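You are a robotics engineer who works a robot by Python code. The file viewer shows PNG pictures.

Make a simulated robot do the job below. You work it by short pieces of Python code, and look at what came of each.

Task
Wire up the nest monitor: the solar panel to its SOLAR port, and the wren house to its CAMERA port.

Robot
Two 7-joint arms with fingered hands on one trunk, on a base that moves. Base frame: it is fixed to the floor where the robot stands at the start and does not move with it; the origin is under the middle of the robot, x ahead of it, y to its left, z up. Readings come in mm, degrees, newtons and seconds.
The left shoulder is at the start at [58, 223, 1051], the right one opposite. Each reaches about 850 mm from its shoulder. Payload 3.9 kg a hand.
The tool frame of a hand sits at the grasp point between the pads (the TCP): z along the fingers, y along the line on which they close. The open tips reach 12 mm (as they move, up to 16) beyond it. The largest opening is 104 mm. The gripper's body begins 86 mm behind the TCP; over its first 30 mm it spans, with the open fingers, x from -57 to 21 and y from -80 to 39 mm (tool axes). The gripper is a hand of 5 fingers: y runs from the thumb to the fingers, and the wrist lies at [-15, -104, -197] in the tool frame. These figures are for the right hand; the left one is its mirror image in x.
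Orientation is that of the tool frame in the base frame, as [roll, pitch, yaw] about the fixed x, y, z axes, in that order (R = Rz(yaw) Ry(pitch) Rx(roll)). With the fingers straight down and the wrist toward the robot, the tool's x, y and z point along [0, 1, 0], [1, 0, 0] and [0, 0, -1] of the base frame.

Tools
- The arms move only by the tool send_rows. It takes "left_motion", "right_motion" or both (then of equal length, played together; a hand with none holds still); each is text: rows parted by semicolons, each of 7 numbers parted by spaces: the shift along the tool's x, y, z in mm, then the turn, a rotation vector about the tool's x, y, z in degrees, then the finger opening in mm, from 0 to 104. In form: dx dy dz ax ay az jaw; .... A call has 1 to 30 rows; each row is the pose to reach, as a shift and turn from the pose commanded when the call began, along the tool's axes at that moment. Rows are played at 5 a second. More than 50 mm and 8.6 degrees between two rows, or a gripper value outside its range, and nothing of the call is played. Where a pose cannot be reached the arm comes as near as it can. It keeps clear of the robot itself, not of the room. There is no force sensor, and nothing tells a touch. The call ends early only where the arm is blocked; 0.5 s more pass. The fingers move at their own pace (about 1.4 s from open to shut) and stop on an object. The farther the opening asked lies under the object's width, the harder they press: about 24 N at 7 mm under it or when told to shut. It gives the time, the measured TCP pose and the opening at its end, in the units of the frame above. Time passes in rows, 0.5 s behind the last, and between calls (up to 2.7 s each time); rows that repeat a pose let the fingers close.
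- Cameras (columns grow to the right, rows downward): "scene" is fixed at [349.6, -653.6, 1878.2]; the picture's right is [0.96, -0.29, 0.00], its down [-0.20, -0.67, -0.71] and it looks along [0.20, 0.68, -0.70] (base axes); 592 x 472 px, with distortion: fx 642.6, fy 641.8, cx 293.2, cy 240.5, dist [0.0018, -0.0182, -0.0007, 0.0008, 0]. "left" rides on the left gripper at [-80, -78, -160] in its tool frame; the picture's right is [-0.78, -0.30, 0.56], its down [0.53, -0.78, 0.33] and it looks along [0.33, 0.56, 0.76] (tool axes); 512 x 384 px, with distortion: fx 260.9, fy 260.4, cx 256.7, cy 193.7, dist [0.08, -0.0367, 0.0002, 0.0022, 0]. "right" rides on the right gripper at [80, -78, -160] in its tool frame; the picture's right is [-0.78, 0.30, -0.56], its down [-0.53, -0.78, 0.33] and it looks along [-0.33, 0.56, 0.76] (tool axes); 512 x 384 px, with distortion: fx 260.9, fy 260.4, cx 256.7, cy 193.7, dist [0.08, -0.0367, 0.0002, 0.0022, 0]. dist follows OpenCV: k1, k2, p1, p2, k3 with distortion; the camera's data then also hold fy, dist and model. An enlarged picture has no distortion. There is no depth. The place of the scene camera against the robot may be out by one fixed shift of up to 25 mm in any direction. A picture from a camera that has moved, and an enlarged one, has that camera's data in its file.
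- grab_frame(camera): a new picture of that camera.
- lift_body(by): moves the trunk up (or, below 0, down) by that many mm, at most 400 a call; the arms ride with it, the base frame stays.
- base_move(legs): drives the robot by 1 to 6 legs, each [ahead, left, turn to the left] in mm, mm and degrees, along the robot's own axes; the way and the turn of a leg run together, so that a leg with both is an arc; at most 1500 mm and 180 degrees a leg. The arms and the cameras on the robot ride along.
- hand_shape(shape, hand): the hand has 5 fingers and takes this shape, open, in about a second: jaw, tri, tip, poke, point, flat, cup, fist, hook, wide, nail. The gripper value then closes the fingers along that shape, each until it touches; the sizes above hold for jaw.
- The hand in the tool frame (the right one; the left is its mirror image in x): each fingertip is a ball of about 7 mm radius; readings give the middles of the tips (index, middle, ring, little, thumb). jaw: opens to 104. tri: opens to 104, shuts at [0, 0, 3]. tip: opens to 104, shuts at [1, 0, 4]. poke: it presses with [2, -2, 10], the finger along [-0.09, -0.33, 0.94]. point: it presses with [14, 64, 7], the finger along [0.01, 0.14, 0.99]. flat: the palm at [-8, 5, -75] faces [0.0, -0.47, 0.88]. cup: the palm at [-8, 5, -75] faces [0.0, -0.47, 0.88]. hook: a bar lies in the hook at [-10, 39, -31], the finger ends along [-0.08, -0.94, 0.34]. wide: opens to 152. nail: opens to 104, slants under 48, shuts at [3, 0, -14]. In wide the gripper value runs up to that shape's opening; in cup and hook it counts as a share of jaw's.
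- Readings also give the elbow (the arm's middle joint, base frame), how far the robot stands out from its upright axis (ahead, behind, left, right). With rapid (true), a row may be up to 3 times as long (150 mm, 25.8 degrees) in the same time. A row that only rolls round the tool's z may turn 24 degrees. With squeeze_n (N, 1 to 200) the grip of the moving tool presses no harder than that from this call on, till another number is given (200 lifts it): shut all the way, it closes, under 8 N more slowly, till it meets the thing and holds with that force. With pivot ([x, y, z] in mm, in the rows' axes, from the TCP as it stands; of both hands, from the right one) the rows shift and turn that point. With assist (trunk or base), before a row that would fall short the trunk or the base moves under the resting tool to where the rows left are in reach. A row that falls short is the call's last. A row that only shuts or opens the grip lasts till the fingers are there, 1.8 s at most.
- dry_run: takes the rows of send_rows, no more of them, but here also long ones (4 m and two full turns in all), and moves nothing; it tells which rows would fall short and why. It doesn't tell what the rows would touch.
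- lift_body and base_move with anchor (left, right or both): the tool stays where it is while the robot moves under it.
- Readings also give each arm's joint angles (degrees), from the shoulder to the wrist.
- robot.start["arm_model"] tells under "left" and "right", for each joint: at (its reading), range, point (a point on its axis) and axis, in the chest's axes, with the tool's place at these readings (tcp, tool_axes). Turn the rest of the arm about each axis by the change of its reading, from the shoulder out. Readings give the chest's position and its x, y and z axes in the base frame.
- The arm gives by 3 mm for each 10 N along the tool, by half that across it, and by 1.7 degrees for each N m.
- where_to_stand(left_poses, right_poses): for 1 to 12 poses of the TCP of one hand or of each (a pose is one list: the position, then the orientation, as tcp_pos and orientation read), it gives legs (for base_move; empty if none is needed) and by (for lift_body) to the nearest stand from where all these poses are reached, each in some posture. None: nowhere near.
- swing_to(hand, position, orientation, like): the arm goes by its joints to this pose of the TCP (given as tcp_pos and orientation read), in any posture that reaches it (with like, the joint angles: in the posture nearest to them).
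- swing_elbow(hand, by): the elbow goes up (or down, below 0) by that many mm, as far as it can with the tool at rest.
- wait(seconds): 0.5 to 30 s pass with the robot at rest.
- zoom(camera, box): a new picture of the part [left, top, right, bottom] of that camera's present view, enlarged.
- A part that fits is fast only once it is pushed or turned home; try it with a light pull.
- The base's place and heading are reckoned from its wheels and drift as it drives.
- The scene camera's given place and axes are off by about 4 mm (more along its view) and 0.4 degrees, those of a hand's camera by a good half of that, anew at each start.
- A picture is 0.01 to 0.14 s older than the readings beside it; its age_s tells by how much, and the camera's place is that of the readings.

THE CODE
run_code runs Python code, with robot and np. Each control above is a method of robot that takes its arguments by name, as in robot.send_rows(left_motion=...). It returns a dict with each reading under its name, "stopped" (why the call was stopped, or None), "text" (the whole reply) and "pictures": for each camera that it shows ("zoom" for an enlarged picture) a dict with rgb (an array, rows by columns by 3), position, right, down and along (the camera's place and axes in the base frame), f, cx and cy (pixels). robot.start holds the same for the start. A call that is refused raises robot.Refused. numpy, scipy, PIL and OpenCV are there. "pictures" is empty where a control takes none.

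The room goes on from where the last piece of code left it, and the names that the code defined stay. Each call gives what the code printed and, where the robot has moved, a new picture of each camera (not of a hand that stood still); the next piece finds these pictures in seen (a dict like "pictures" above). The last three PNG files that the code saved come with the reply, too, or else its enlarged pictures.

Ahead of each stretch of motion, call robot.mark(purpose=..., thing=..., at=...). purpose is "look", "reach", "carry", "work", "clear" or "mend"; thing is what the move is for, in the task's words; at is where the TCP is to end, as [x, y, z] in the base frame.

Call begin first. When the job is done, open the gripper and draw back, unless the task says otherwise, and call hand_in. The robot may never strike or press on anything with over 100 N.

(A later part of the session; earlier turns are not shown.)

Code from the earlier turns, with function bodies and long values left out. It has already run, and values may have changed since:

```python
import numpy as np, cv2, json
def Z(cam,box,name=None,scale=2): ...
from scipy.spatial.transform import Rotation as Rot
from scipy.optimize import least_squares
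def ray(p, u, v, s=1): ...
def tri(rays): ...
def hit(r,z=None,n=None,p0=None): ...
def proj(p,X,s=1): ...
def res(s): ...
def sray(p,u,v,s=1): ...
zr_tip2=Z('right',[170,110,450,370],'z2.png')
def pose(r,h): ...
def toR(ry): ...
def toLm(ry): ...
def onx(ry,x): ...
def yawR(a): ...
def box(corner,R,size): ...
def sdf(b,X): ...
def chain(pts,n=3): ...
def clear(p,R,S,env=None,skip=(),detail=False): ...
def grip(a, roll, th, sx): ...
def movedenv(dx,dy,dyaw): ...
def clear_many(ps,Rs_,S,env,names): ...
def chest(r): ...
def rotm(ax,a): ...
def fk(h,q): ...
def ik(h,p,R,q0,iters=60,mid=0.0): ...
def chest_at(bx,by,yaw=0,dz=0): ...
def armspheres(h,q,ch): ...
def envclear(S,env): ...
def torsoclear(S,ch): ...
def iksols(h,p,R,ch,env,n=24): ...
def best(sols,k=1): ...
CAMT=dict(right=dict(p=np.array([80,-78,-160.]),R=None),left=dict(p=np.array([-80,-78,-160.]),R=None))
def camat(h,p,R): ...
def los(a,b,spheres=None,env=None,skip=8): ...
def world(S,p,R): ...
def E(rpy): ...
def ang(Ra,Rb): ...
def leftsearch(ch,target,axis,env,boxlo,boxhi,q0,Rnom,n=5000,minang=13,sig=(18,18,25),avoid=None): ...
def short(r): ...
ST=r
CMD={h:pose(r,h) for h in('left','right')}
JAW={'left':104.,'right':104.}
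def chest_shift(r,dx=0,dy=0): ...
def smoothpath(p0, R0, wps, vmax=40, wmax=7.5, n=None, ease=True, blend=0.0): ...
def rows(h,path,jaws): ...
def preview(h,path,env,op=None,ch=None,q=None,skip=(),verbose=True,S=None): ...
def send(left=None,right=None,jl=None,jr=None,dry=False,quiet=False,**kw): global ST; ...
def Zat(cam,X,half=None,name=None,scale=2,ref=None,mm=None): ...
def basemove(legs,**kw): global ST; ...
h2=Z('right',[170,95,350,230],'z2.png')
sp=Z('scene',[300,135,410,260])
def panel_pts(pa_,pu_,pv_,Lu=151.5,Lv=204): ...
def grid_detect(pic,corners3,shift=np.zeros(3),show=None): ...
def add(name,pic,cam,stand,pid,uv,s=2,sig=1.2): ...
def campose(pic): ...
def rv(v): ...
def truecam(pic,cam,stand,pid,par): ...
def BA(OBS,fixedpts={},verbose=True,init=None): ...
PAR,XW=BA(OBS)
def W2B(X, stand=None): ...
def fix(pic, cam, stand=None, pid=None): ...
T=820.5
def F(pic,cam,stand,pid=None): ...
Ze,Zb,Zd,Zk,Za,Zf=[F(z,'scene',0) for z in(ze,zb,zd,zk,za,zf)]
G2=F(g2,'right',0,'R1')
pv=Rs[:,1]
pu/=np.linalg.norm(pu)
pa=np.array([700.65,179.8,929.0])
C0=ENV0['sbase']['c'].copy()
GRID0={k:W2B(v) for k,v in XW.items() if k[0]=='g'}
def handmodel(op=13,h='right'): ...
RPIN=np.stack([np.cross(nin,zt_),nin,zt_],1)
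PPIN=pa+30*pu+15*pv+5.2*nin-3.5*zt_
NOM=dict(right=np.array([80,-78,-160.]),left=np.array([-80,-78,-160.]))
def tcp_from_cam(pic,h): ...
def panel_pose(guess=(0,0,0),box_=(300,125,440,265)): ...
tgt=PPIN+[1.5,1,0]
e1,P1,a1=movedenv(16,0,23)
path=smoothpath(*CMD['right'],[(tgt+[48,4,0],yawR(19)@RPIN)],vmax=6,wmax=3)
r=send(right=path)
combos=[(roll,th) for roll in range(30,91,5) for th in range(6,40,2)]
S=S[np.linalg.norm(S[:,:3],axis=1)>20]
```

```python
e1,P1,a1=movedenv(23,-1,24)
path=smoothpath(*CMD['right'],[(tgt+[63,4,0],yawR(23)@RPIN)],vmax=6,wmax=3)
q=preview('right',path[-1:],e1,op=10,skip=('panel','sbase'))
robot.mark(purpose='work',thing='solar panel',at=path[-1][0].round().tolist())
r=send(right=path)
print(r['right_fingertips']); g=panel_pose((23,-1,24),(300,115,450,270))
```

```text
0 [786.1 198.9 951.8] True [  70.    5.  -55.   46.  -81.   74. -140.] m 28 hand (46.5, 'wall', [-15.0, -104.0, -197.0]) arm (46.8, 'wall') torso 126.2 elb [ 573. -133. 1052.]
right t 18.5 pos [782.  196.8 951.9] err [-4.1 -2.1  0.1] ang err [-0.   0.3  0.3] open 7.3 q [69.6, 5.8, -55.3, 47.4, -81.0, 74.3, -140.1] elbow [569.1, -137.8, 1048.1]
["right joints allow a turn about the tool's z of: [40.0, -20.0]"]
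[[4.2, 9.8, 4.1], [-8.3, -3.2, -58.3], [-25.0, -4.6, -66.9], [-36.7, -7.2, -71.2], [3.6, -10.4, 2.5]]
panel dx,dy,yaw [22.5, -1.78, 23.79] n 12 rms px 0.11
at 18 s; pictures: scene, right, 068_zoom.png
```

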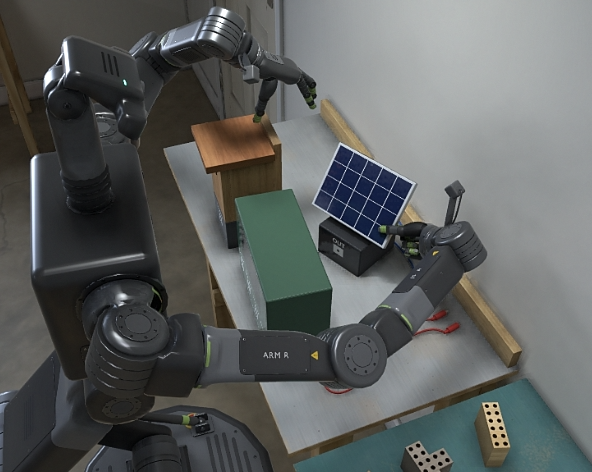

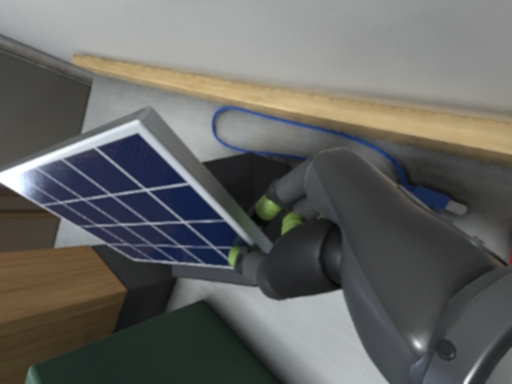

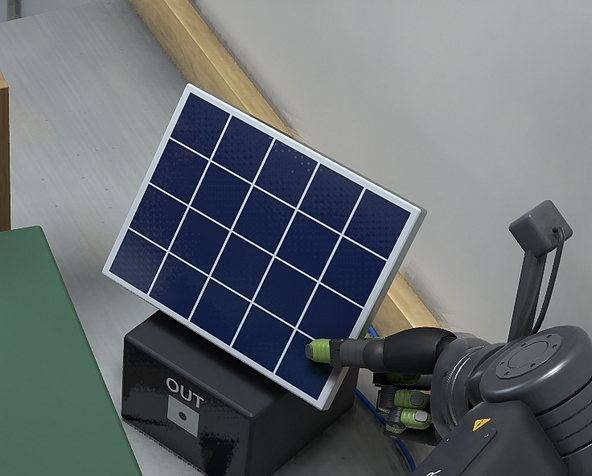

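```python
e1,P1,a1=movedenv(*g); ENV=e1
np.set_printoptions(precision=1,suppress=True,linewidth=170)
def plugR(pic,fl,fr,rl,rr,tip,z=T+6.3):
    P=[hit(ray(pic,*u,2),z) for u in(fl,fr,rl,rr,tip)]
    f=(P[0]+P[1])/2; b=(P[2]+P[3])/2; a=(f-b)/np.linalg.norm(f-b)
    print('front',f,'rear',b,'len',np.linalg.norm(f-b).round(1),'dia',np.linalg.norm(P[0]-P[1]).round(1),np.linalg.norm(P[2]-P[3]).round(1),'yaw',np.degrees(np.arctan2(a[1],a[0])).round(1),'pin',((P[4]-f)@a).round(1)); return f,b
plugR(G2,(578,222),(637,204),(604,347),(665,328),(599,170))
plugR(G2,(758,100),(821,80),(785,224),(850,204),(780,43))
plugR(Za,(637,473),(669,522),(514,541),(548,596),(689,484))
plugR(Za,(790,623),(822,673),(667,692),(703,750),(843,630))
aR=W2B(XW['R1tip'])-W2B(XW['R1boot']); aR[2]=0; aR/=np.linalg.norm(aR); print(np.degrees(np.arctan2(aR[1],aR[0])))
R1=W2B(XW['R1tip'])-aR*24.5; R1[2]=T+6.3
Rg=grip(aR,0,19,1); print(R1,clear(R1-3.5*Rg[:,2]+[0,0,1.5],Rg,handmodel(26),e1,detail=True))
Rn=CMD['right'][1]; pn=CMD['right'][0]
hov=R1-3.5*Rg[:,2]+[0,0,40]
Rmid=Rn@Rot.from_rotvec(Rot.from_matrix(Rn.T@Rg).as_rotvec()*0.2).as_matrix()
path=smoothpath(pn,Rn,[(pn-Rn[:,2]*45+[-4,0,0],Rn),(np.array([822,85,945.]),Rmid),(hov,Rg)],vmax=36,blend=0.8)
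q=preview('right',path,e1,op=30)
```

```text
front [866.7  54.9 826.8] rear [841.   47.7 826.8] len 26.7 dia 12.9 13.1 yaw 15.8 pin 9.2
front [877.   17.6 826.8] rear [852.2  10.7 826.8] len 25.7 dia 12.7 12.9 yaw 15.5 pin 9.7
front [867.8  55.8 826.8] rear [840.6  47.6 826.8] len 28.4 dia 11.5 12.7 yaw 16.8 pin 7.3
front [878.3  18.4 826.8] rear [851.5  10.2 826.8] len 28.0 dia 11.3 12.9 yaw 17.0 pin 8.0
16.250699047560033
[851.6  50.5 826.8] {'monitor': (80.1, [-15.0, -104.0, -197.0]), 'sbase': (70.1, [-15.0, -104.0, -197.0]), 'panel': (29.1, [-15.0, -104.0, -197.0]), 'wren': (216.4, [-15.0, -104.0, -197.0]), 'roof': (219.3, [-15.0, -104.0, -197.0]), 'table': (0.8, [1.0, 20.0, 4.0]), 'rail': (47.9, [4.0, 29.0, -10.0]), 'wall': (60.1, [83.0, -86.0, -168.0]), 'teal': (153.3, [8.0, 34.0, -35.0]), 'bricks': (164.7, [-28.0, 28.0, -80.0])}
0 [796.7 186.3 958.2] True [  71.    5.  -55.   43.  -80.   76. -143.] m 28 hand (6.0, 'panel', [0.0, -22.0, 3.0]) arm (37.2, 'wall') torso 127.8 elb [ 576. -132. 1061.]
1 [810.5 158.8 962.2] True [  72.    8.  -55.   44.  -81.   76. -142.] m 30 hand (27.2, 'panel', [0.0, -22.0, 3.0]) arm (34.4, 'wall') torso 135.5 elb [ 577. -148. 1067.]
2 [816.5 128.9 956.7] True [  71.   14.  -56.   52.  -84.   74. -134.] m 37 hand (36.7, 'wall', [9.0, 22.0, -88.0]) arm (48.6, 'wall') torso 148.8 elb [ 570. -182. 1062.]
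3 [820.2 100.3 948.6] True [  70.   20.  -58.   61.  -88.   71. -126.] m 43 hand (41.7, 'wall', [9.0, 22.0, -88.0]) arm (66.6, 'wall') torso 161.9 elb [ 561. -214. 1060.]
4 [823.4  84.5 941.2] True [  70.   23.  -61.   67.  -94.   69. -117.] m 46 hand (46.7, 'wall', [9.0, 22.0, -88.0]) arm (83.1, 'wall') torso 170.7 elb [ 555. -233. 1062.]
5 [826.1  80.  934.2] True [  71.   25.  -64.   72. -100.   67. -106.] m 48 hand (51.0, 'wall', [11.0, 28.0, -78.0]) arm (97.9, 'wall') torso 175.1 elb [ 553. -242. 1066.]
6 [828.7  76.8 927.4] True [  72.   26.  -67.   76. -107.   68.  -96.] m 47 hand (55.1, 'wall', [11.0, 28.0, -78.0]) arm (110.8, 'wall') torso 177.2 elb [ 553. -245. 1070.]
7 [831.3  73.6 920.5] True [  73.   26.  -70.   79. -114.   69.  -86.] m 46 hand (59.4, 'wall', [11.0, 28.0, -78.0]) arm (121.9, 'wall') torso 177.3 elb [ 555. -244. 1075.]
8 [833.9  70.5 913.7] True [  74.   25.  -73.   81. -121.   72.  -77.] m 43 hand (58.2, 'rail', [4.0, 30.0, -10.0]) arm (109.5, 'monitor') torso 175.4 elb [ 558. -239. 1078.]
9 [836.5  67.3 906.8] True [  75.   23.  -75.   82. -126.   76.  -68.] m 38 hand (55.3, 'rail', [4.0, 30.0, -10.0]) arm (95.6, 'monitor') torso 171.7 elb [ 563. -229. 1081.]
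10 [839.1  64.1 899.9] True [  76.   21.  -78.   82. -131.   81.  -61.] m 33 hand (52.9, 'rail', [4.0, 30.0, -10.0]) arm (83.0, 'monitor') torso 166.4 elb [ 568. -216. 1083.]
11 [841.7  60.9 893.1] True [  76.   18.  -80.   80. -135.   86.  -55.] m 29 hand (51.1, 'rail', [4.0, 30.0, -10.0]) arm (68.7, 'monitor') torso 159.6 elb [ 573. -200. 1084.]
12 [844.4  57.7 886.2] True [  77.   14.  -82.   77. -138.   91.  -50.] m 24 hand (49.8, 'rail', [3.0, 27.0, -5.0]) arm (54.3, 'monitor') torso 151.7 elb [ 577. -181. 1084.]
13 [847.   54.5 879.4] True [  77.   10.  -84.   73. -141.   95.  -46.] m 20 hand (46.4, 'table', [1.0, 22.0, 4.0]) arm (42.4, 'monitor') torso 142.5 elb [ 580. -159. 1083.]
14 [849.6  51.3 872.5] True [  77.    6.  -86.   67. -143.   99.  -42.] m 16 hand (41.1, 'table', [1.0, 22.0, 4.0]) arm (34.0, 'monitor') torso 132.4 elb [ 582. -134. 1082.]
15 [850.5  50.2 870.1] True [  77.    4.  -87.   65. -143.  100.  -41.] m 15 hand (39.3, 'table', [1.0, 22.0, 4.0]) arm (27.5, 'monitor') torso 128.5 elb [ 582. -125. 1081.]
at 18 s; pictures: none, as the robot has not moved
```

```python
Rg=grip(aR,-3,19,1); PG=R1-3.5*Rg[:,2]; PG[2]=T+10.6
hov=PG+[0,0,32]
rel=(pn+[-3,0,0],Rn)
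path=[(pn+[-3,0,0],Rn)]*2+smoothpath(*rel,[(rel[0]-Rn[:,2]*40+[-3,0,0],Rn),(np.array([820,85,945.]),Rmid),(hov,Rg)],vmax=36,wmax=8,blend=0.8)
q=preview('right',path+[(PG,Rg)],e1,op=30,verbose=False); print(q,envclear(armspheres('right',q,chest(ST))[0],e1))
robot.mark(purpose='clear',thing='solar panel',at=path[4][0].round().tolist())
r=send(right=path[:2],jr=30,squeeze_n=24)
robot.mark(purpose='reach',thing='plug of the red cable',at=PG.round().tolist())
r=send(right=path[2:],jr=26)
print(r['right_fingertips'],envclear(armspheres('right',r['right_joint angles'],chest(ST))[0],e1))
g=panel_pose(g,(300,115,450,270))
k1=Zat('right',R1+[0,0,10],60,'z1.png'); k2=Zat('scene',R1+[0,0,10],50,'z2.png')
```

```text
[  73.4    1.7  -89.2   60.1 -147.2   97.6  -40.1] (1.8, 'monitor')
right t 19.3 pos [783.2 199.  952. ] err [0.1 0.1 0.2] ang err [0.2 0.  0.2] open 16.8 q [69.4, 6.2, -55.3, 48.8, -81.2, 73.9, -139.3] elbow [571.0, -140.0, 1049.5]
["right joints allow a turn about the tool's z of: [40.0, -20.0]"]
right t 23.3 pos [852.   49.4 864.2] err [ 1.6 -1.   1.1] ang err [ 0.1 -0.1  0.1] open 22.8 q [80.5, 3.4, -95.0, 64.4, -138.3, 98.3, -37.3] elbow [585.7, -118.6, 1098.3]
["right joints allow a turn about the tool's z of: [50.0, -160.0]"]
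[[-0.2, 20.5, 4.9], [-9.1, -3.8, -47.9], [-25.0, -7.6, -56.4], [-36.8, -8.0, -61.6], [-0.1, -20.9, 2.7]] (26.2, 'monitor')
panel dx,dy,yaw [22.56, -1.74, 23.91] n 9 rms px 0.05
at 23 s; pictures: scene, right, z1.png, z2.png
```

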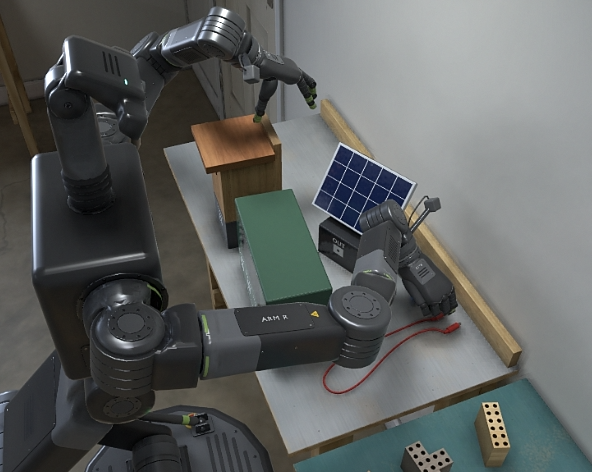

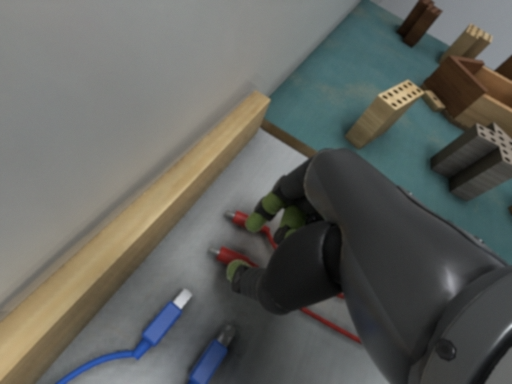

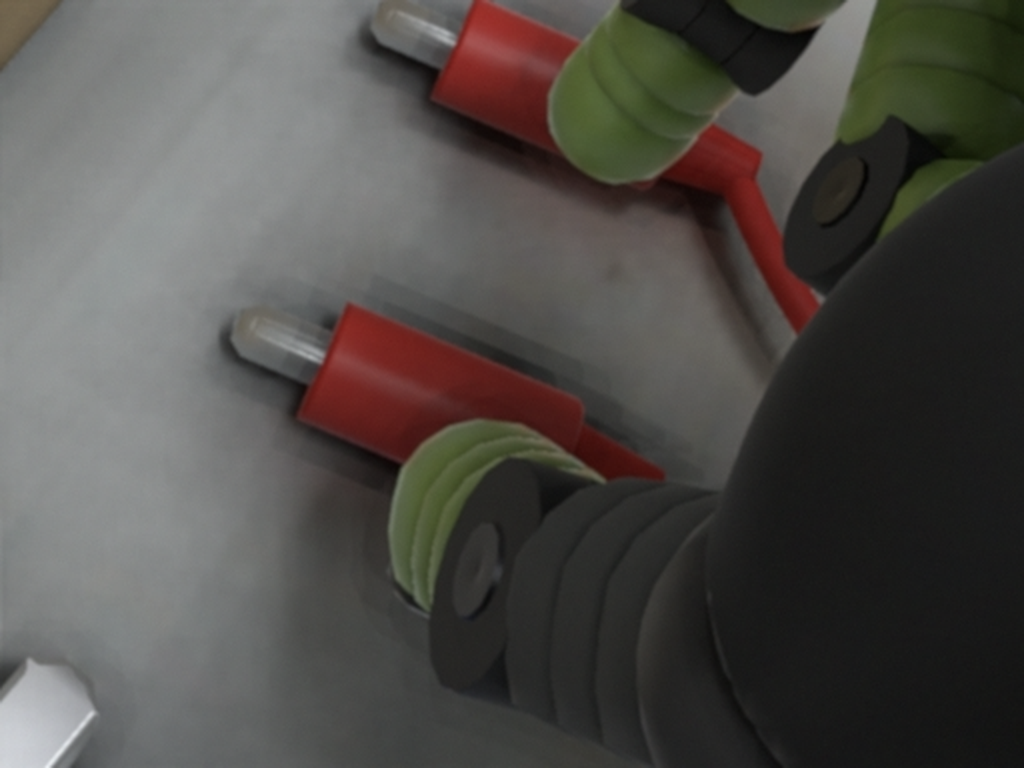

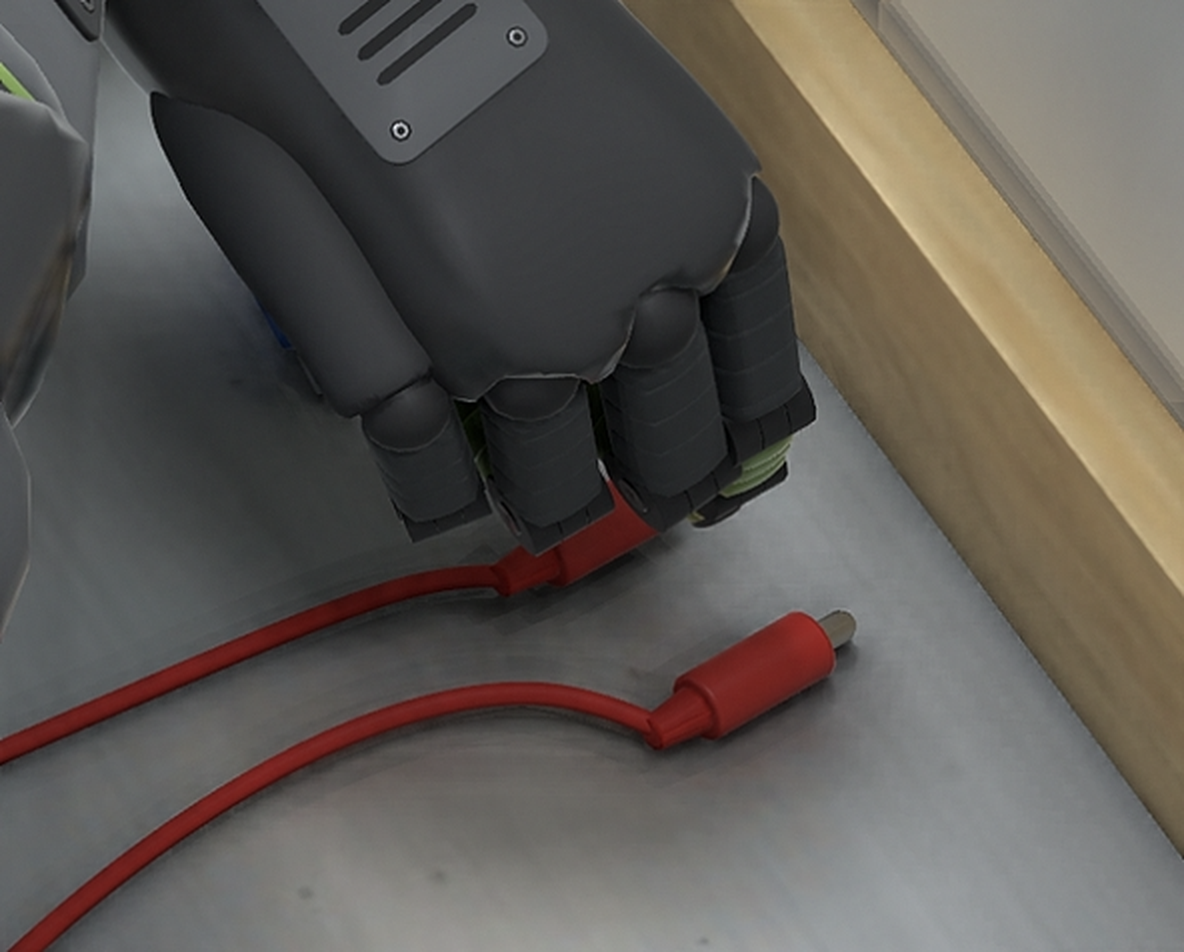

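```python
K1=fix(k1,'right')
f,b=plugR(K1,(298,418),(350,304),(536,520),(588,404),(232,333))
print(tri([ray(K1,232,333,2),ray(Za,689,484,2),ray(G2,599,170,2)]),tri([ray(K1,612,271,2),ray(Za,623,685,2),ray(G2,765,281,2)]),W2B(XW['spotA']))
print('cmd',CMD['right'][0],'read',pose(ST,'right')[0],'cam',tcp_from_cam(k1,'right')[0],'camfix',tcp_from_cam(K1,'right')[0])
def fkpose(h,r=None):
    r=r or ST; c=chest(r); p,R,_,_=fk(h,r[h+'_joint angles']); return c[0]+c[1]@p,c[1]@R
print('fk',fkpose('right')[0])
print(envclear(armspheres('right',preview('right',[(PG,Rg)],e1,op=26),chest(ST))[0],e1))
```

```text
front [868.   56.6 826.8] rear [843.3  49.7 826.8] len 25.6 dia 12.9 13.2 yaw 15.7 pin 9.4
(array([877.2,  58.9, 823.9]), [0.2, 0.5, 0.6]) (array([849.9,  25.5, 818. ]), [0.9, 0.8, 0.2]) [848.1  24.5 820.3]
cmd [850.4  50.4 863.1] read [852.   49.4 864.2] cam [851.4  48.6 863.8] camfix [851.1  49.9 864.9]
fk [848.5  49.7 865.3]
0 [850.4  50.4 831.1] True [  77.    2.  -96.   60. -140.   95.  -37.] m 20 hand (-0.1, 'table', [0.0, -20.0, 3.0]) arm (7.7, 'monitor') torso 122.4 elb [ 580. -107. 1081.]
(7.7, 'monitor')
at 23 s; pictures: none, as the robot has not moved
```

```python
PG=np.array([851.8,51.8,828.6])
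r=send(right=smoothpath(*CMD['right'],[(PG,Rg)],n=4),jr=26)
print(r['right_fingertips'])
k1=Zat('right',R1,50,'z1.png'); k2=Zat('scene',R1,50,'z2.png')
print('read',pose(ST,'right')[0],'camfix',tcp_from_cam(fix(k1,'right'),'right')[0])
```

```text
right t 24.5 pos [852.1  51.8 832.6] err [0.3 0.  4. ] ang err [ 0.2 -0.2  0.2] open 24.9 q [77.8, 1.8, -96.5, 60.5, -139.6, 94.8, -36.7] elbow [583.0, -108.6, 1081.7]
["right joints allow a turn about the tool's z of: [50.0, -160.0]"]
[[-0.2, 20.5, 4.9], [-9.1, -3.8, -47.9], [-25.0, -7.6, -56.4], [-36.8, -8.0, -61.6], [0.0, -19.6, 2.6]]
read [852.1  51.8 832.6] camfix [851.   53.  833.7]
at 25 s; pictures: scene, right, z1.png, z2.png
```

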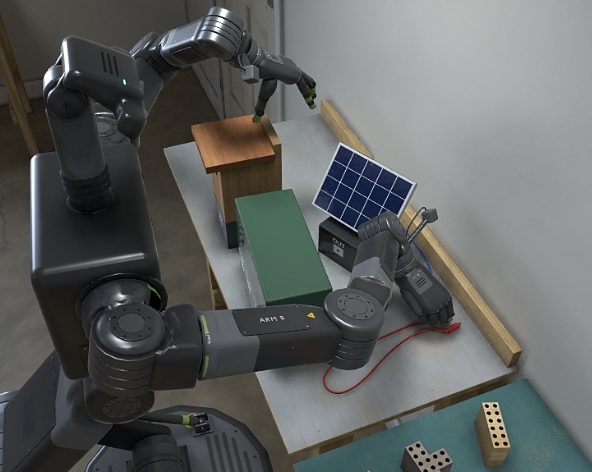

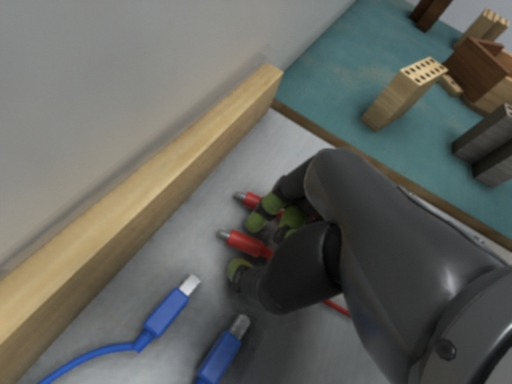

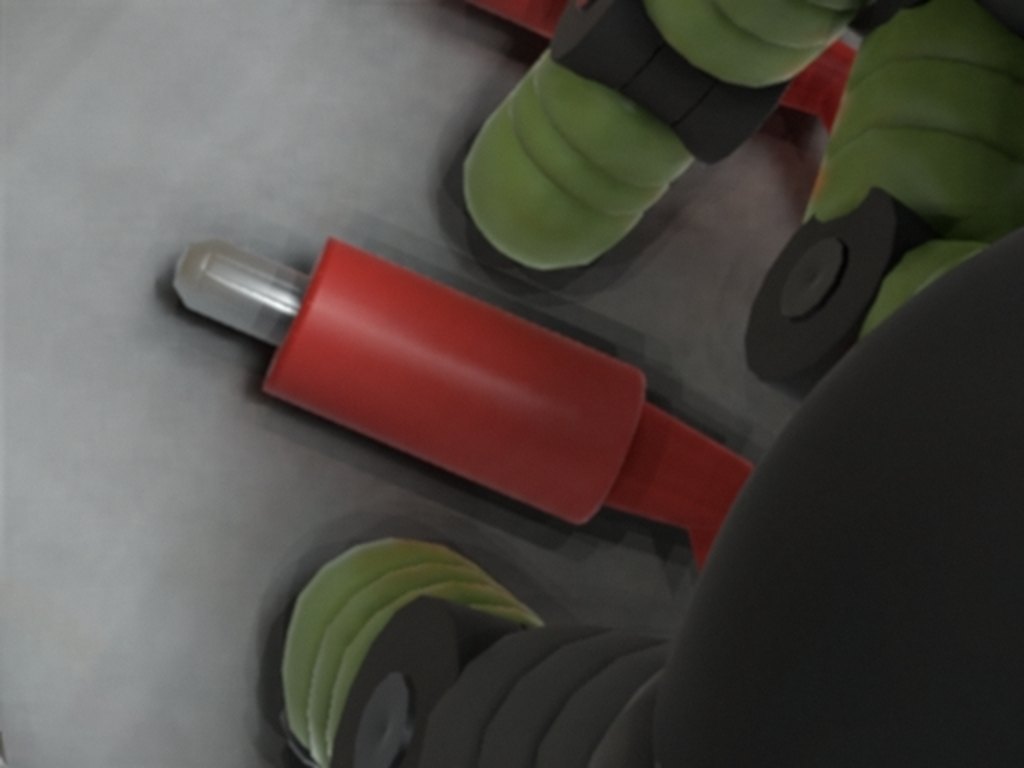

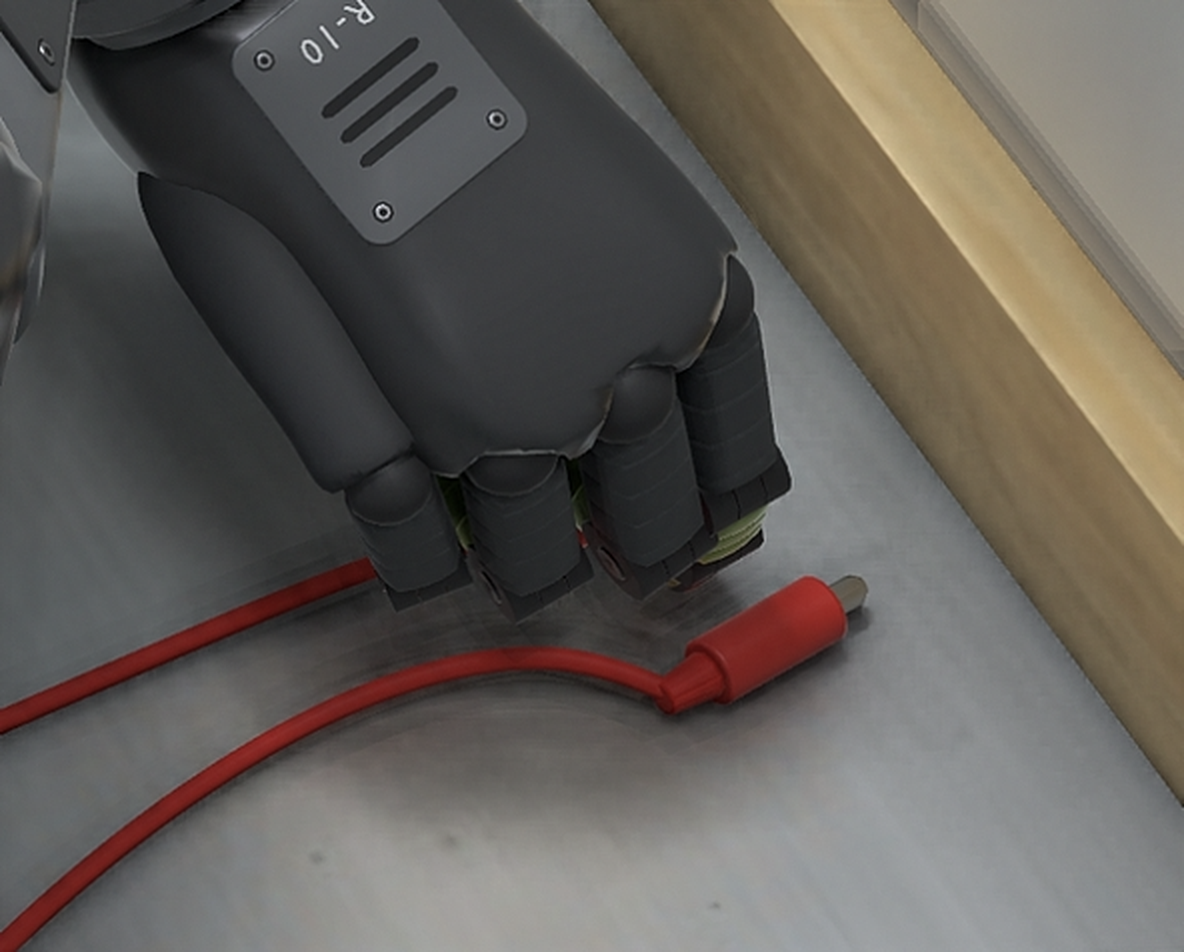

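```python
K1=fix(k1,'right'); f,b=plugR(K1,(263,390),(332,237),(588,526),(648,373),(174,264))
PG2=PG+[0,0,2.3]-aR*1.0
r=send(right=[(PG2,Rg),(PG2,Rg),(PG2,Rg)],jr=[24,0,0],squeeze_n=20)
print(r['right_fingertips'])
k0=Zat('right',R1,50,'z1.png')
```

```text
front [867.3  57.1 826.8] rear [842.5  50.  826.8] len 25.7 dia 13.4 13.3 yaw 16.0 pin 9.7
right t 26.5 pos [853.   51.2 832.7] err [ 2.2 -0.3  1.8] ang err [ 0.3 -0.3  0.3] open 1.9 q [77.9, 1.9, -96.6, 60.7, -139.6, 94.9, -36.5] elbow [584.3, -111.4, 1082.2]
["right joints allow a turn about the tool's z of: [50.0, -160.0]"]
[[1.2, 6.8, 5.1], [-8.5, -3.7, -54.8], [-24.6, -7.2, -62.9], [-35.5, -7.3, -68.4], [1.4, -12.7, 2.8]]
at 26 s; pictures: scene, right, z1.png
```

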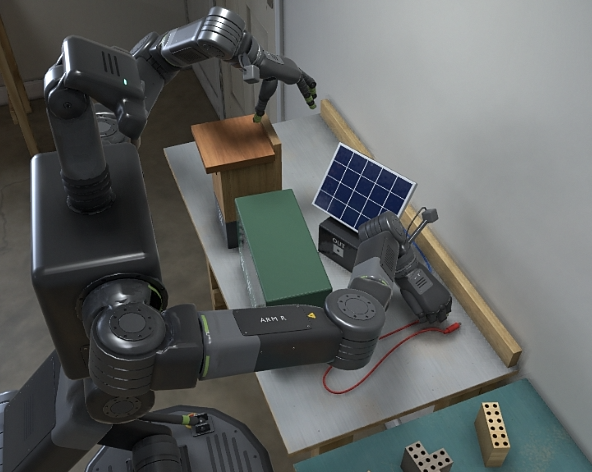

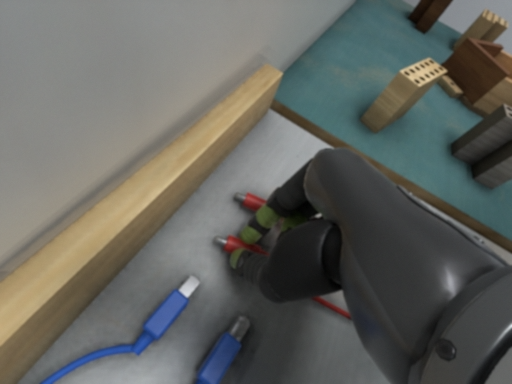

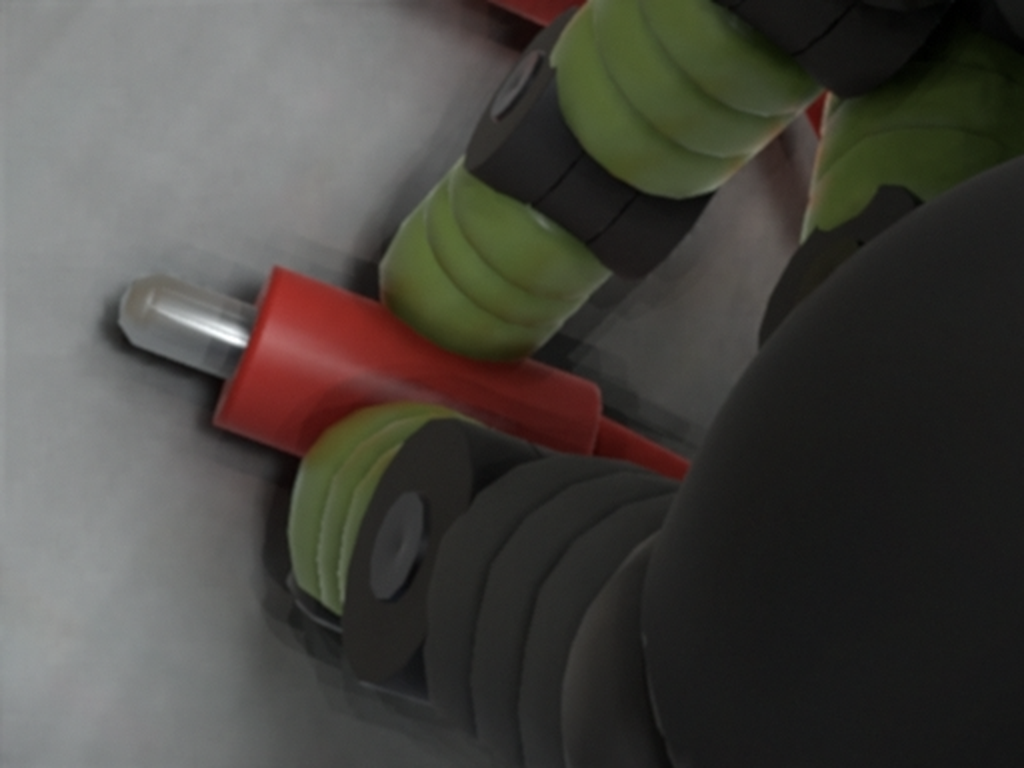

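```python
robot.mark(purpose='carry',thing='plug of the red cable',at=(P1-a1*35).round().tolist())
r=send(right=[(PG2+[0,0,d],Rg) for d in(5,14,28,40)])
print(r['right_fingertips'])
k1=Zat('right',pose(ST,'right')[0],50,'z1.png'); k2=Zat('scene',pose(ST,'right')[0],50,'z2.png')
```

```text
right t 27.8 pos [851.8  48.7 872.5] err [ 1.  -2.8  1.6] ang err [ 0.1 -0.2  0.1] open 0.1 q [81.5, 3.6, -95.1, 65.1, -137.4, 98.8, -37.3] elbow [589.1, -121.0, 1101.1]
["right joints allow a turn about the tool's z of: [60.0, -160.0]"]
[[1.9, -0.1, 2.2], [-9.7, -3.1, -56.3], [-25.2, -4.5, -64.1], [-37.1, -6.7, -68.6], [-1.3, -6.4, 0.7]]
at 28 s; pictures: scene, right, z1.png, z2.png
```

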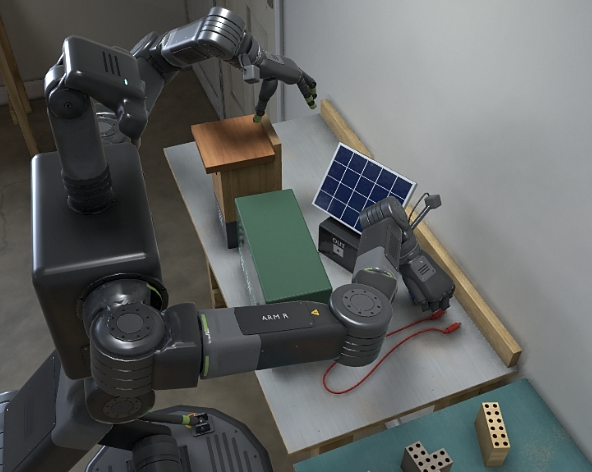

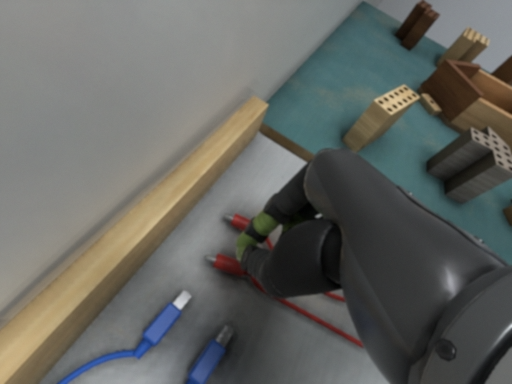

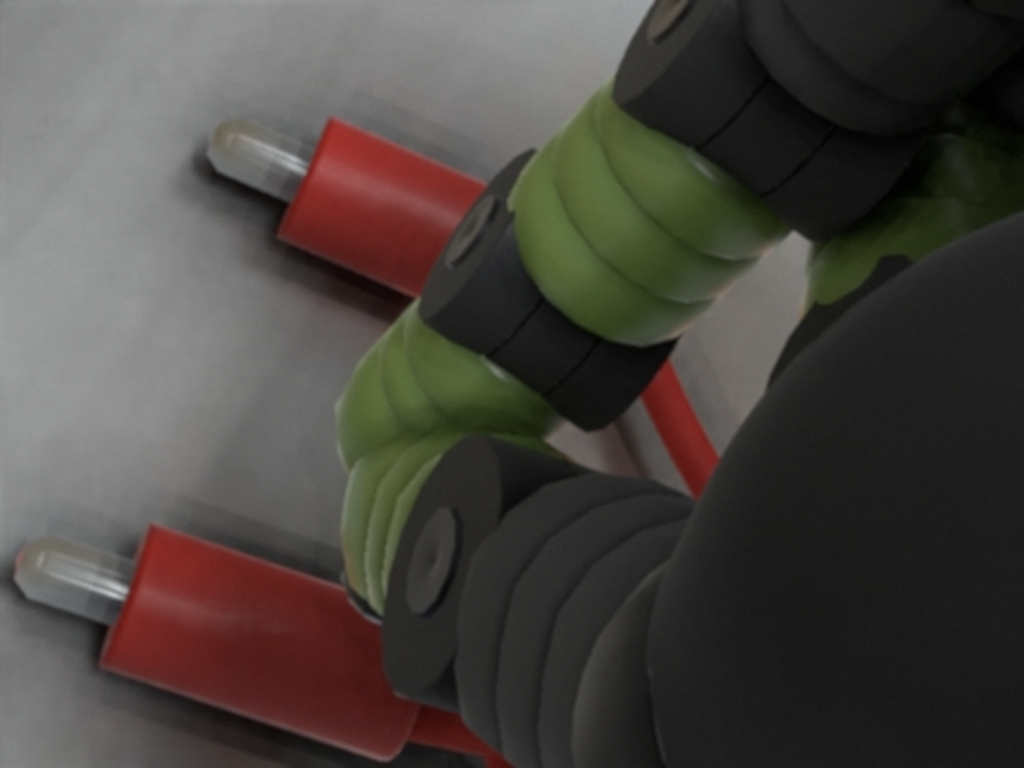

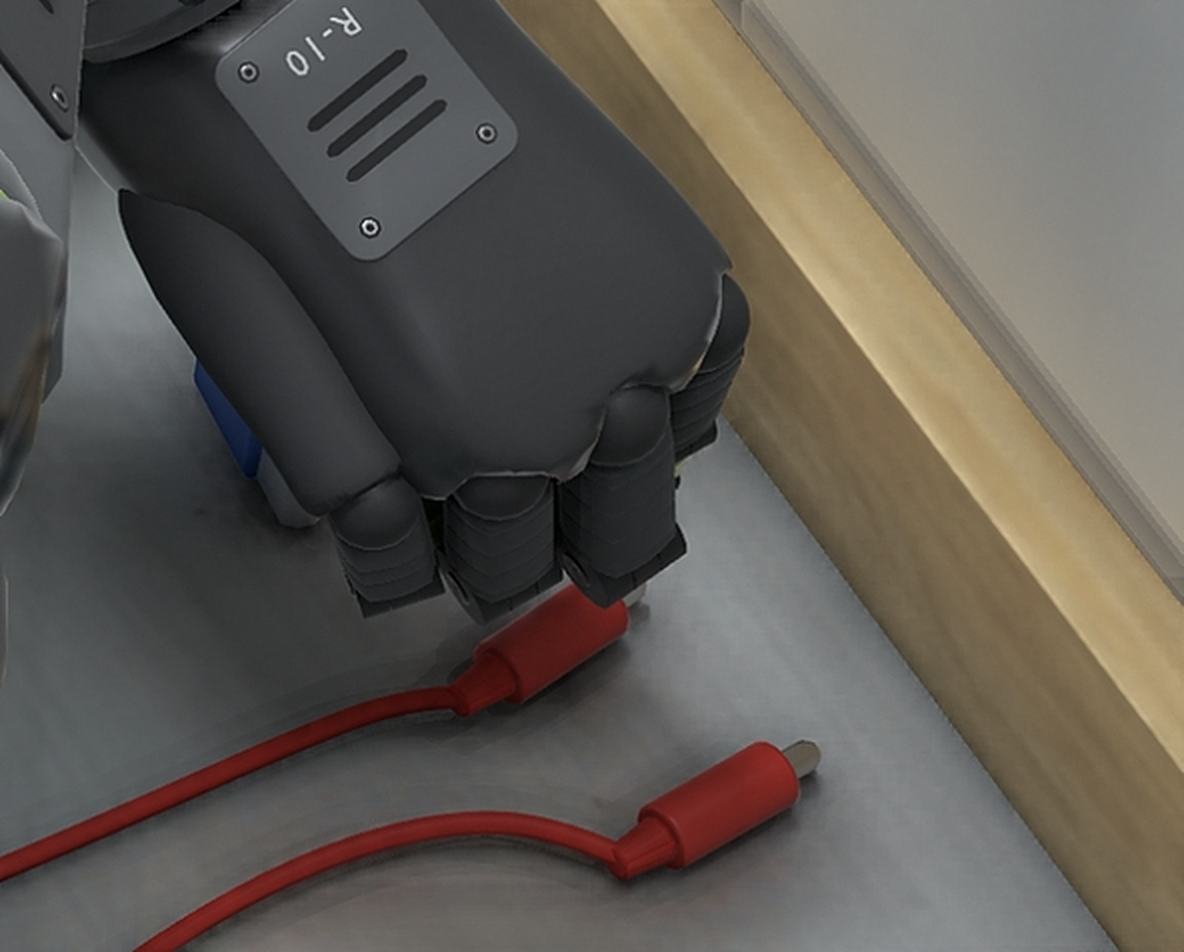

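```python
np.set_printoptions(precision=2,suppress=True,linewidth=170)
def toolcam(pic,h='right',corr=True):
    # the picture as a camera in the tool frame
    c=NOM[h].copy(); C=CAMT[h]['R'].copy()
    if corr: m=PAR[h]; c=c+C@m[:3]; C=C@rv(m[3:])
    d=dict(pic); d.update(position=c,right=C[:,0],down=C[:,1],along=C[:,2]); return d
for pic,tip,seen_ in [(zr_tip2,(0.4,58.2,3.3),(395,228,25)),(h2,(0.4,25.3,4.7),(490,697,45)),(K1,(-0.2,20.5,4.9),(545,187,81))]:
    for corr in(False,True):
        tc=toolcam(pic,corr=corr); o,d=ray(tc,*seen_[:2],2); X=np.array(tip); s=(X-o)@d
        print(corr,proj(tc,X,2),seen_,'offset',o+d*s-X,'radius',(seen_[2]/2/tc['f']*((X-o)@tc['along'])).round(2))
print('tip tri at grasp',tri([ray(K1,174,264,2),ray(Za,689,484,2),ray(G2,599,170,2)]))
K2=fix(k1,'right'); Ks=fix(Z('scene',[390,270,490,350]),'scene')
print('R2 front corner now/at grasp; R2 tip',tri([ray(K2,208,138,2),ray(Za,843,630,2),ray(G2,780,43,2)]),tcp_from_cam(K2,'right')[0])
plugR(K2,(100,665),(153,524),(392,762),(445,620),(15,562))
plugR(K2,(277,238),(331,117),(277+260,238+110),(331+260,117+110),(208,138))
```

```text
False [[400.5  219.93]] (395, 228, 25) offset [-0.06 -2.18  1.74] radius 7.19
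True [[400.53 218.79]] (395, 228, 25) offset [-0.24 -2.45  1.88] radius 7.24
False [[501.93 683.28]] (490, 697, 45) offset [ 0.33 -2.07  1.42] radius 6.31
True [[502.59 679.65]] (490, 697, 45) offset [ 0.15 -2.53  1.62] radius 6.36
False [[579.95 151.65]] (545, 187, 81) offset [ 0.77 -3.07  2.12] radius 6.26
True [[581.26 144.63]] (545, 187, 81) offset [ 0.59 -3.58  2.32] radius 6.31
tip tri at grasp (array([877.02,  58.77, 824.15]), [0.2, 0.5, 0.6])
R2 front corner now/at grasp; R2 tip (array([888.89,  22.18, 823.22]), [0.4, 0.8, 0.5]) [851.38  51.94 872.71]
front [867.69  62.67 826.8 ] rear [843.32  53.64 826.8 ] len 26.0 dia 12.9 13.2 yaw 20.3 pin 9.6
front [879.45  21.17 826.8 ] rear [854.05  13.77 826.8 ] len 26.5 dia 14.1 14.2 yaw 16.2 pin 9.6
at 28 s; pictures: 094_zoom.png
```

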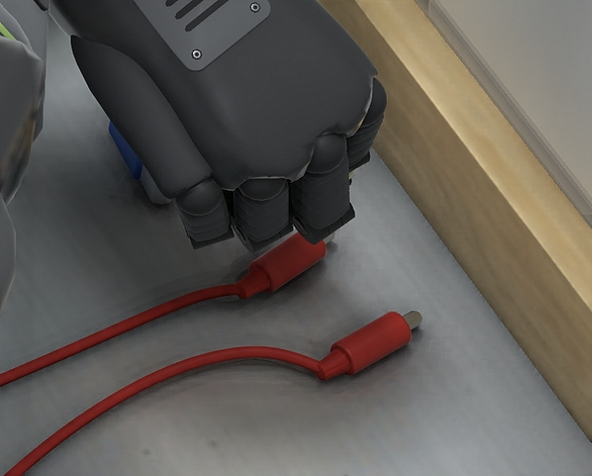

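```python
robot.mark(purpose='mend',thing='plug of the red cable',at=[853,57,830])
r=robot.hand_shape(shape='nail',hand='right'); ST=r; print(r['right_fingertips'],r['right_opening'])
JAW['right']=104
aR=yawR(20.3)[:,0]; R1=np.array([867.7,61.6,826.8])-aR*15
Rg=grip(aR,0,17,1)
hov=np.r_[R1[:2],856.]
r=send(right=smoothpath(*CMD['right'],[(hov,Rg)],n=3)+[(hov,Rg)]*3,jr=24)
print(r['right_fingertips'])
k1=Zat('right',pose(ST,'right')[0]+[0,0,-10],62,'z1.png'); k2=Zat('scene',pose(ST,'right')[0],50,'z2.png')
```

```text
[[-0.3, 54.7, 4.1], [-8.0, -3.8, -48.1], [-25.2, -8.4, -58.0], [-36.2, -9.2, -64.7], [0.1, -54.6, 2.7]] 93.3
right t 30.6 pos [853.5  55.6 856.3] err [-0.13 -0.8   0.3 ] ang err [-0.21  0.03  0.14] open 26.6 q [80.6, 4.0, -94.7, 63.6, -136.0, 94.3, -41.9] elbow [588.6, -123.9, 1094.9]
["right joints allow a turn about the tool's z of: [50.0, -160.0]"]
[[2.2, 19.9, -12.9], [-8.7, -2.3, -46.8], [-24.7, -7.4, -55.0], [-35.7, -8.6, -62.1], [1.8, -21.5, -14.9]]
at 31 s; pictures: scene, right, z1.png, z2.png
```

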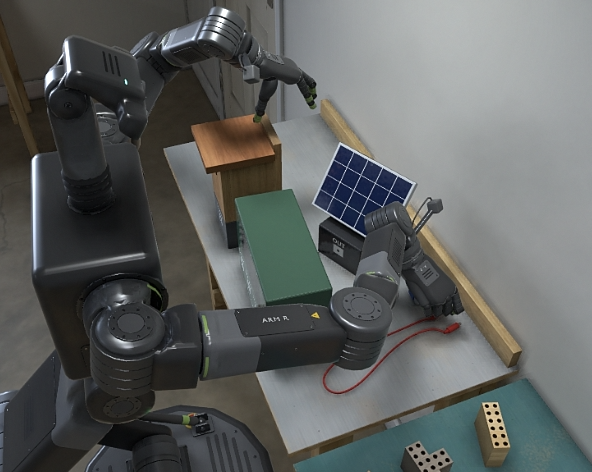

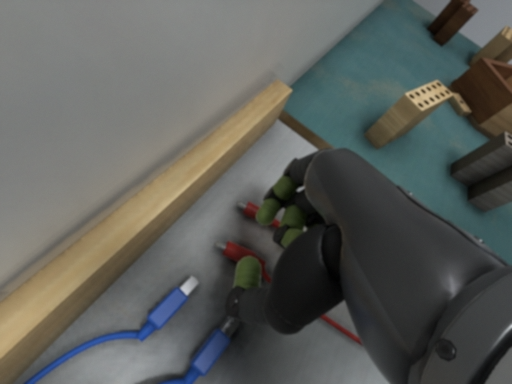

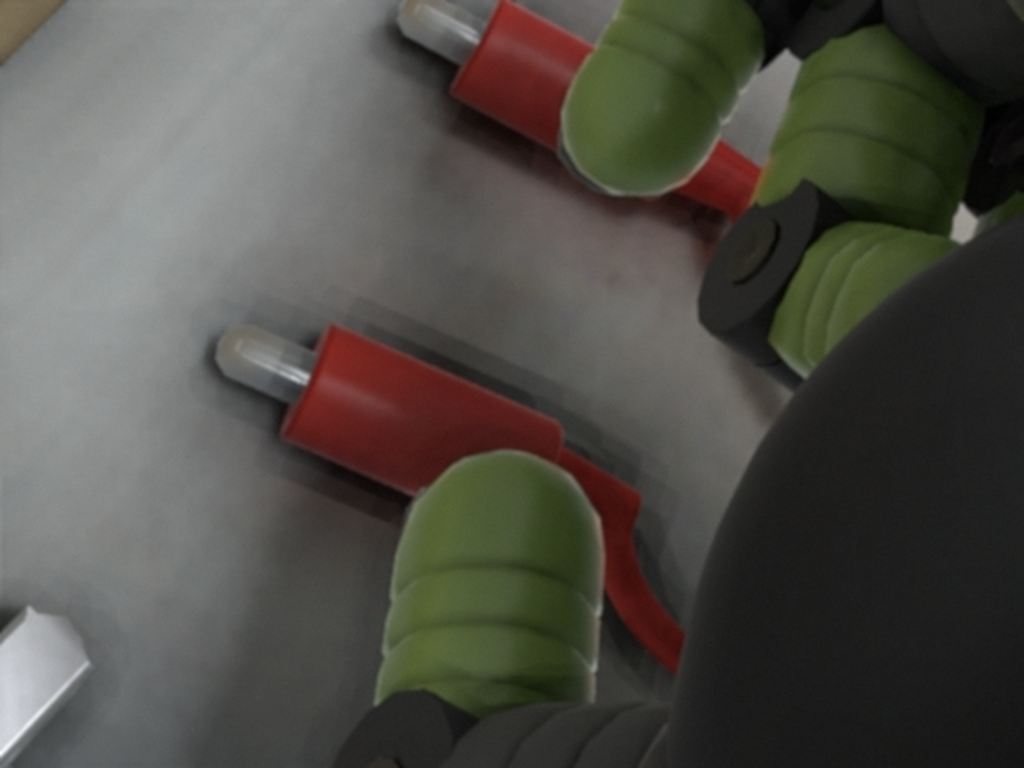

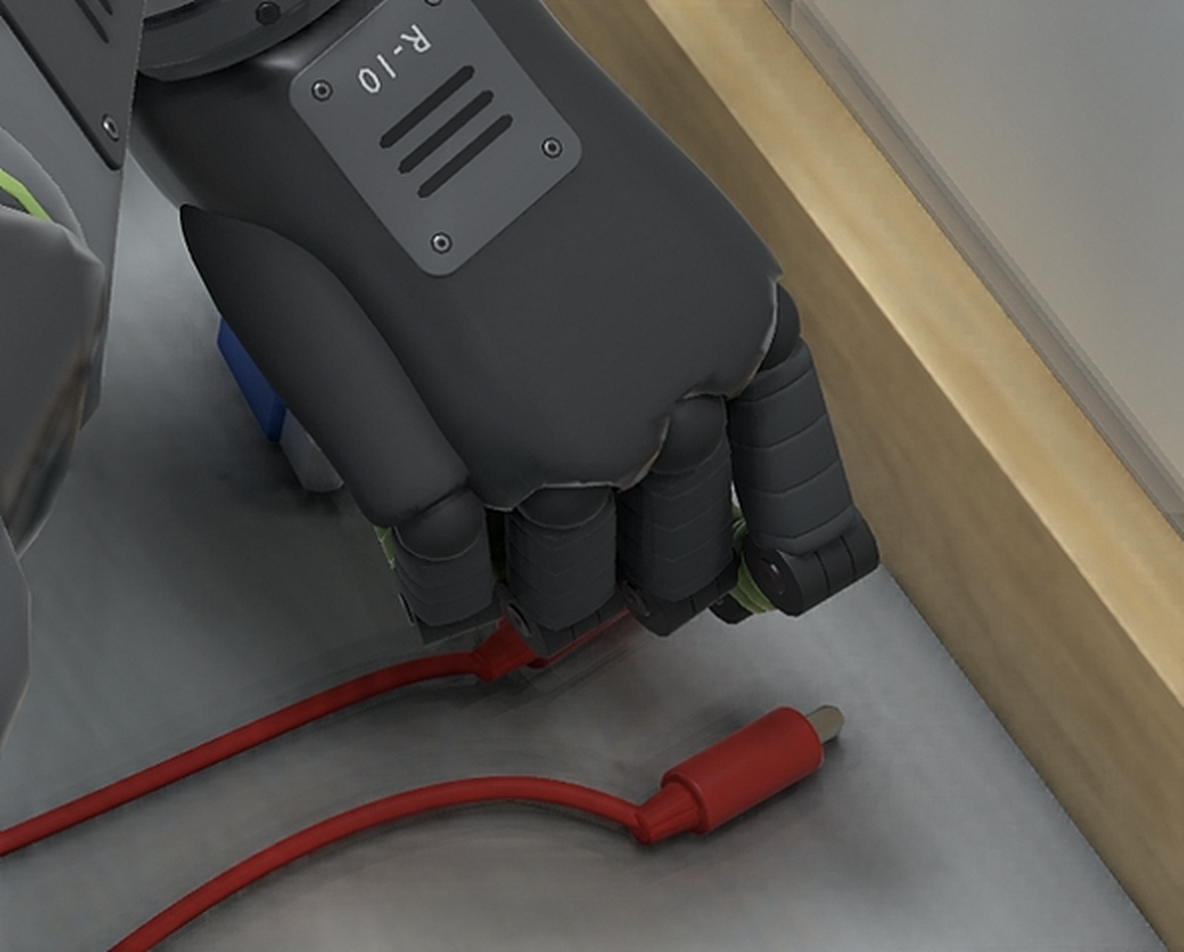

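```python
n1=Z('right',[180,140,420,345],'z1.png')
K1=fix(k1,'right'); K2=fix(k2,'scene'); K2['position']=fix(sp,'scene')['position']
pc,Rc=tcp_from_cam(K1,'right'); print(pc)
def tT(ry): return Rc.T@(ry[0]-pc),Rc.T@ry[1]
for n,uv,x in [('idx PIP',(770,573),3),('idx PIP out',(842,568),11),('mid PIP',(640,600),-16),('ring PIP',(516,615),-34),('little PIP',(406,607),-50),('little out',(455,630),-43)]:
    print(n,onx(tT(ray(K2,*uv,2)),x))
plugR(K1,(280,436),(333,324),(518,542),(566,430),(215,350))
```

```text
[855.16  56.27 857.4 ]
idx PIP [ 3.   33.4  -7.77]
idx PIP out [ 11.    42.03 -10.26]
mid PIP [-16.    22.27  -8.95]
ring PIP [-34.    11.79 -13.96]
little PIP [-50.     3.48 -27.52]
little out [-43.     6.57 -13.77]
front [868.41  61.53 826.8 ] rear [843.83  52.85 826.8 ] len 26.1 dia 12.8 12.8 yaw 19.4 pin 9.5
at 31 s; pictures: z1.png
```

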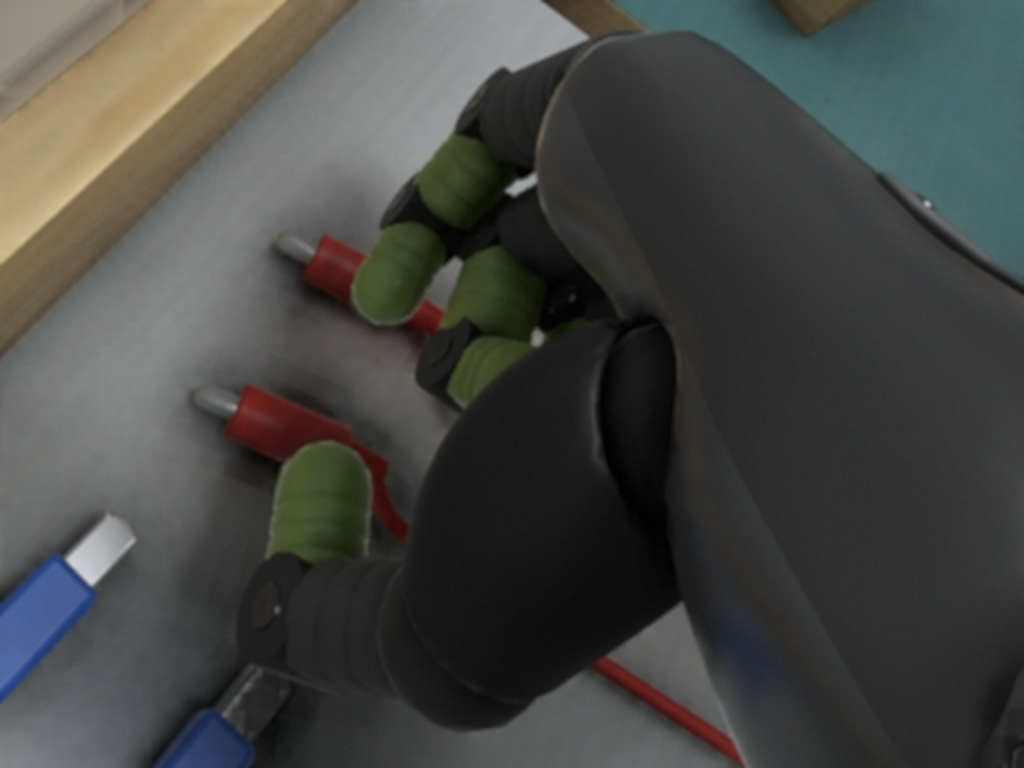

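```python
tn=toolcam(n1)
for n,uv,xs in [('idx PIP',(478,105),(15,19,22)),('idx DIP',(398,203),(10,13,16)),('thumb IP',(265,603),(9,11,13)),('mid DIP',(441,349),(-3,-1)),('mid PIP',(478,236),(-2,0)),('thumb MCP',(455,635),(2,))]:
    print(n,[onx(ray(tn,*uv,2),x) for x in xs])
o,d=ray(tn,478,105,2); print('PIP',tri([(o+[-16,0,0],d),tT(ray(K2,770,573,2))]))
o,d=ray(tn,478,236,2); print('mid PIP',tri([(o+[-16,0,0],d),tT(ray(K2,640,600,2))]))
```

```text
idx PIP [array([ 15.  ,  37.56, -46.  ]), array([ 19.  ,  30.46, -53.  ]), array([ 22.  ,  25.14, -58.25])]
idx DIP [array([ 10.  ,  30.49, -18.96]), array([ 13.  ,  25.84, -24.98]), array([ 16.  ,  21.2 , -31.01])]
thumb IP [array([  9.  , -46.59, -19.05]), array([ 11.  , -47.5 , -23.01]), array([ 13.  , -48.41, -26.97])]
mid DIP [array([ -3.  ,   2.59, -27.81]), array([ -1.  ,   0.64, -30.99])]
mid PIP [array([ -2.  ,  25.71, -30.89]), array([  0.  ,  23.18, -34.03])]
thumb MCP [array([  2.  , -48.77, -57.01])]
PIP (array([ -6.71,  45.46, -37.66]), [1.1, 1.1])
mid PIP (array([-21.47,  29.34, -26.15]), [0.5, 0.5])
at 31 s; pictures: none, as the robot has not moved
```

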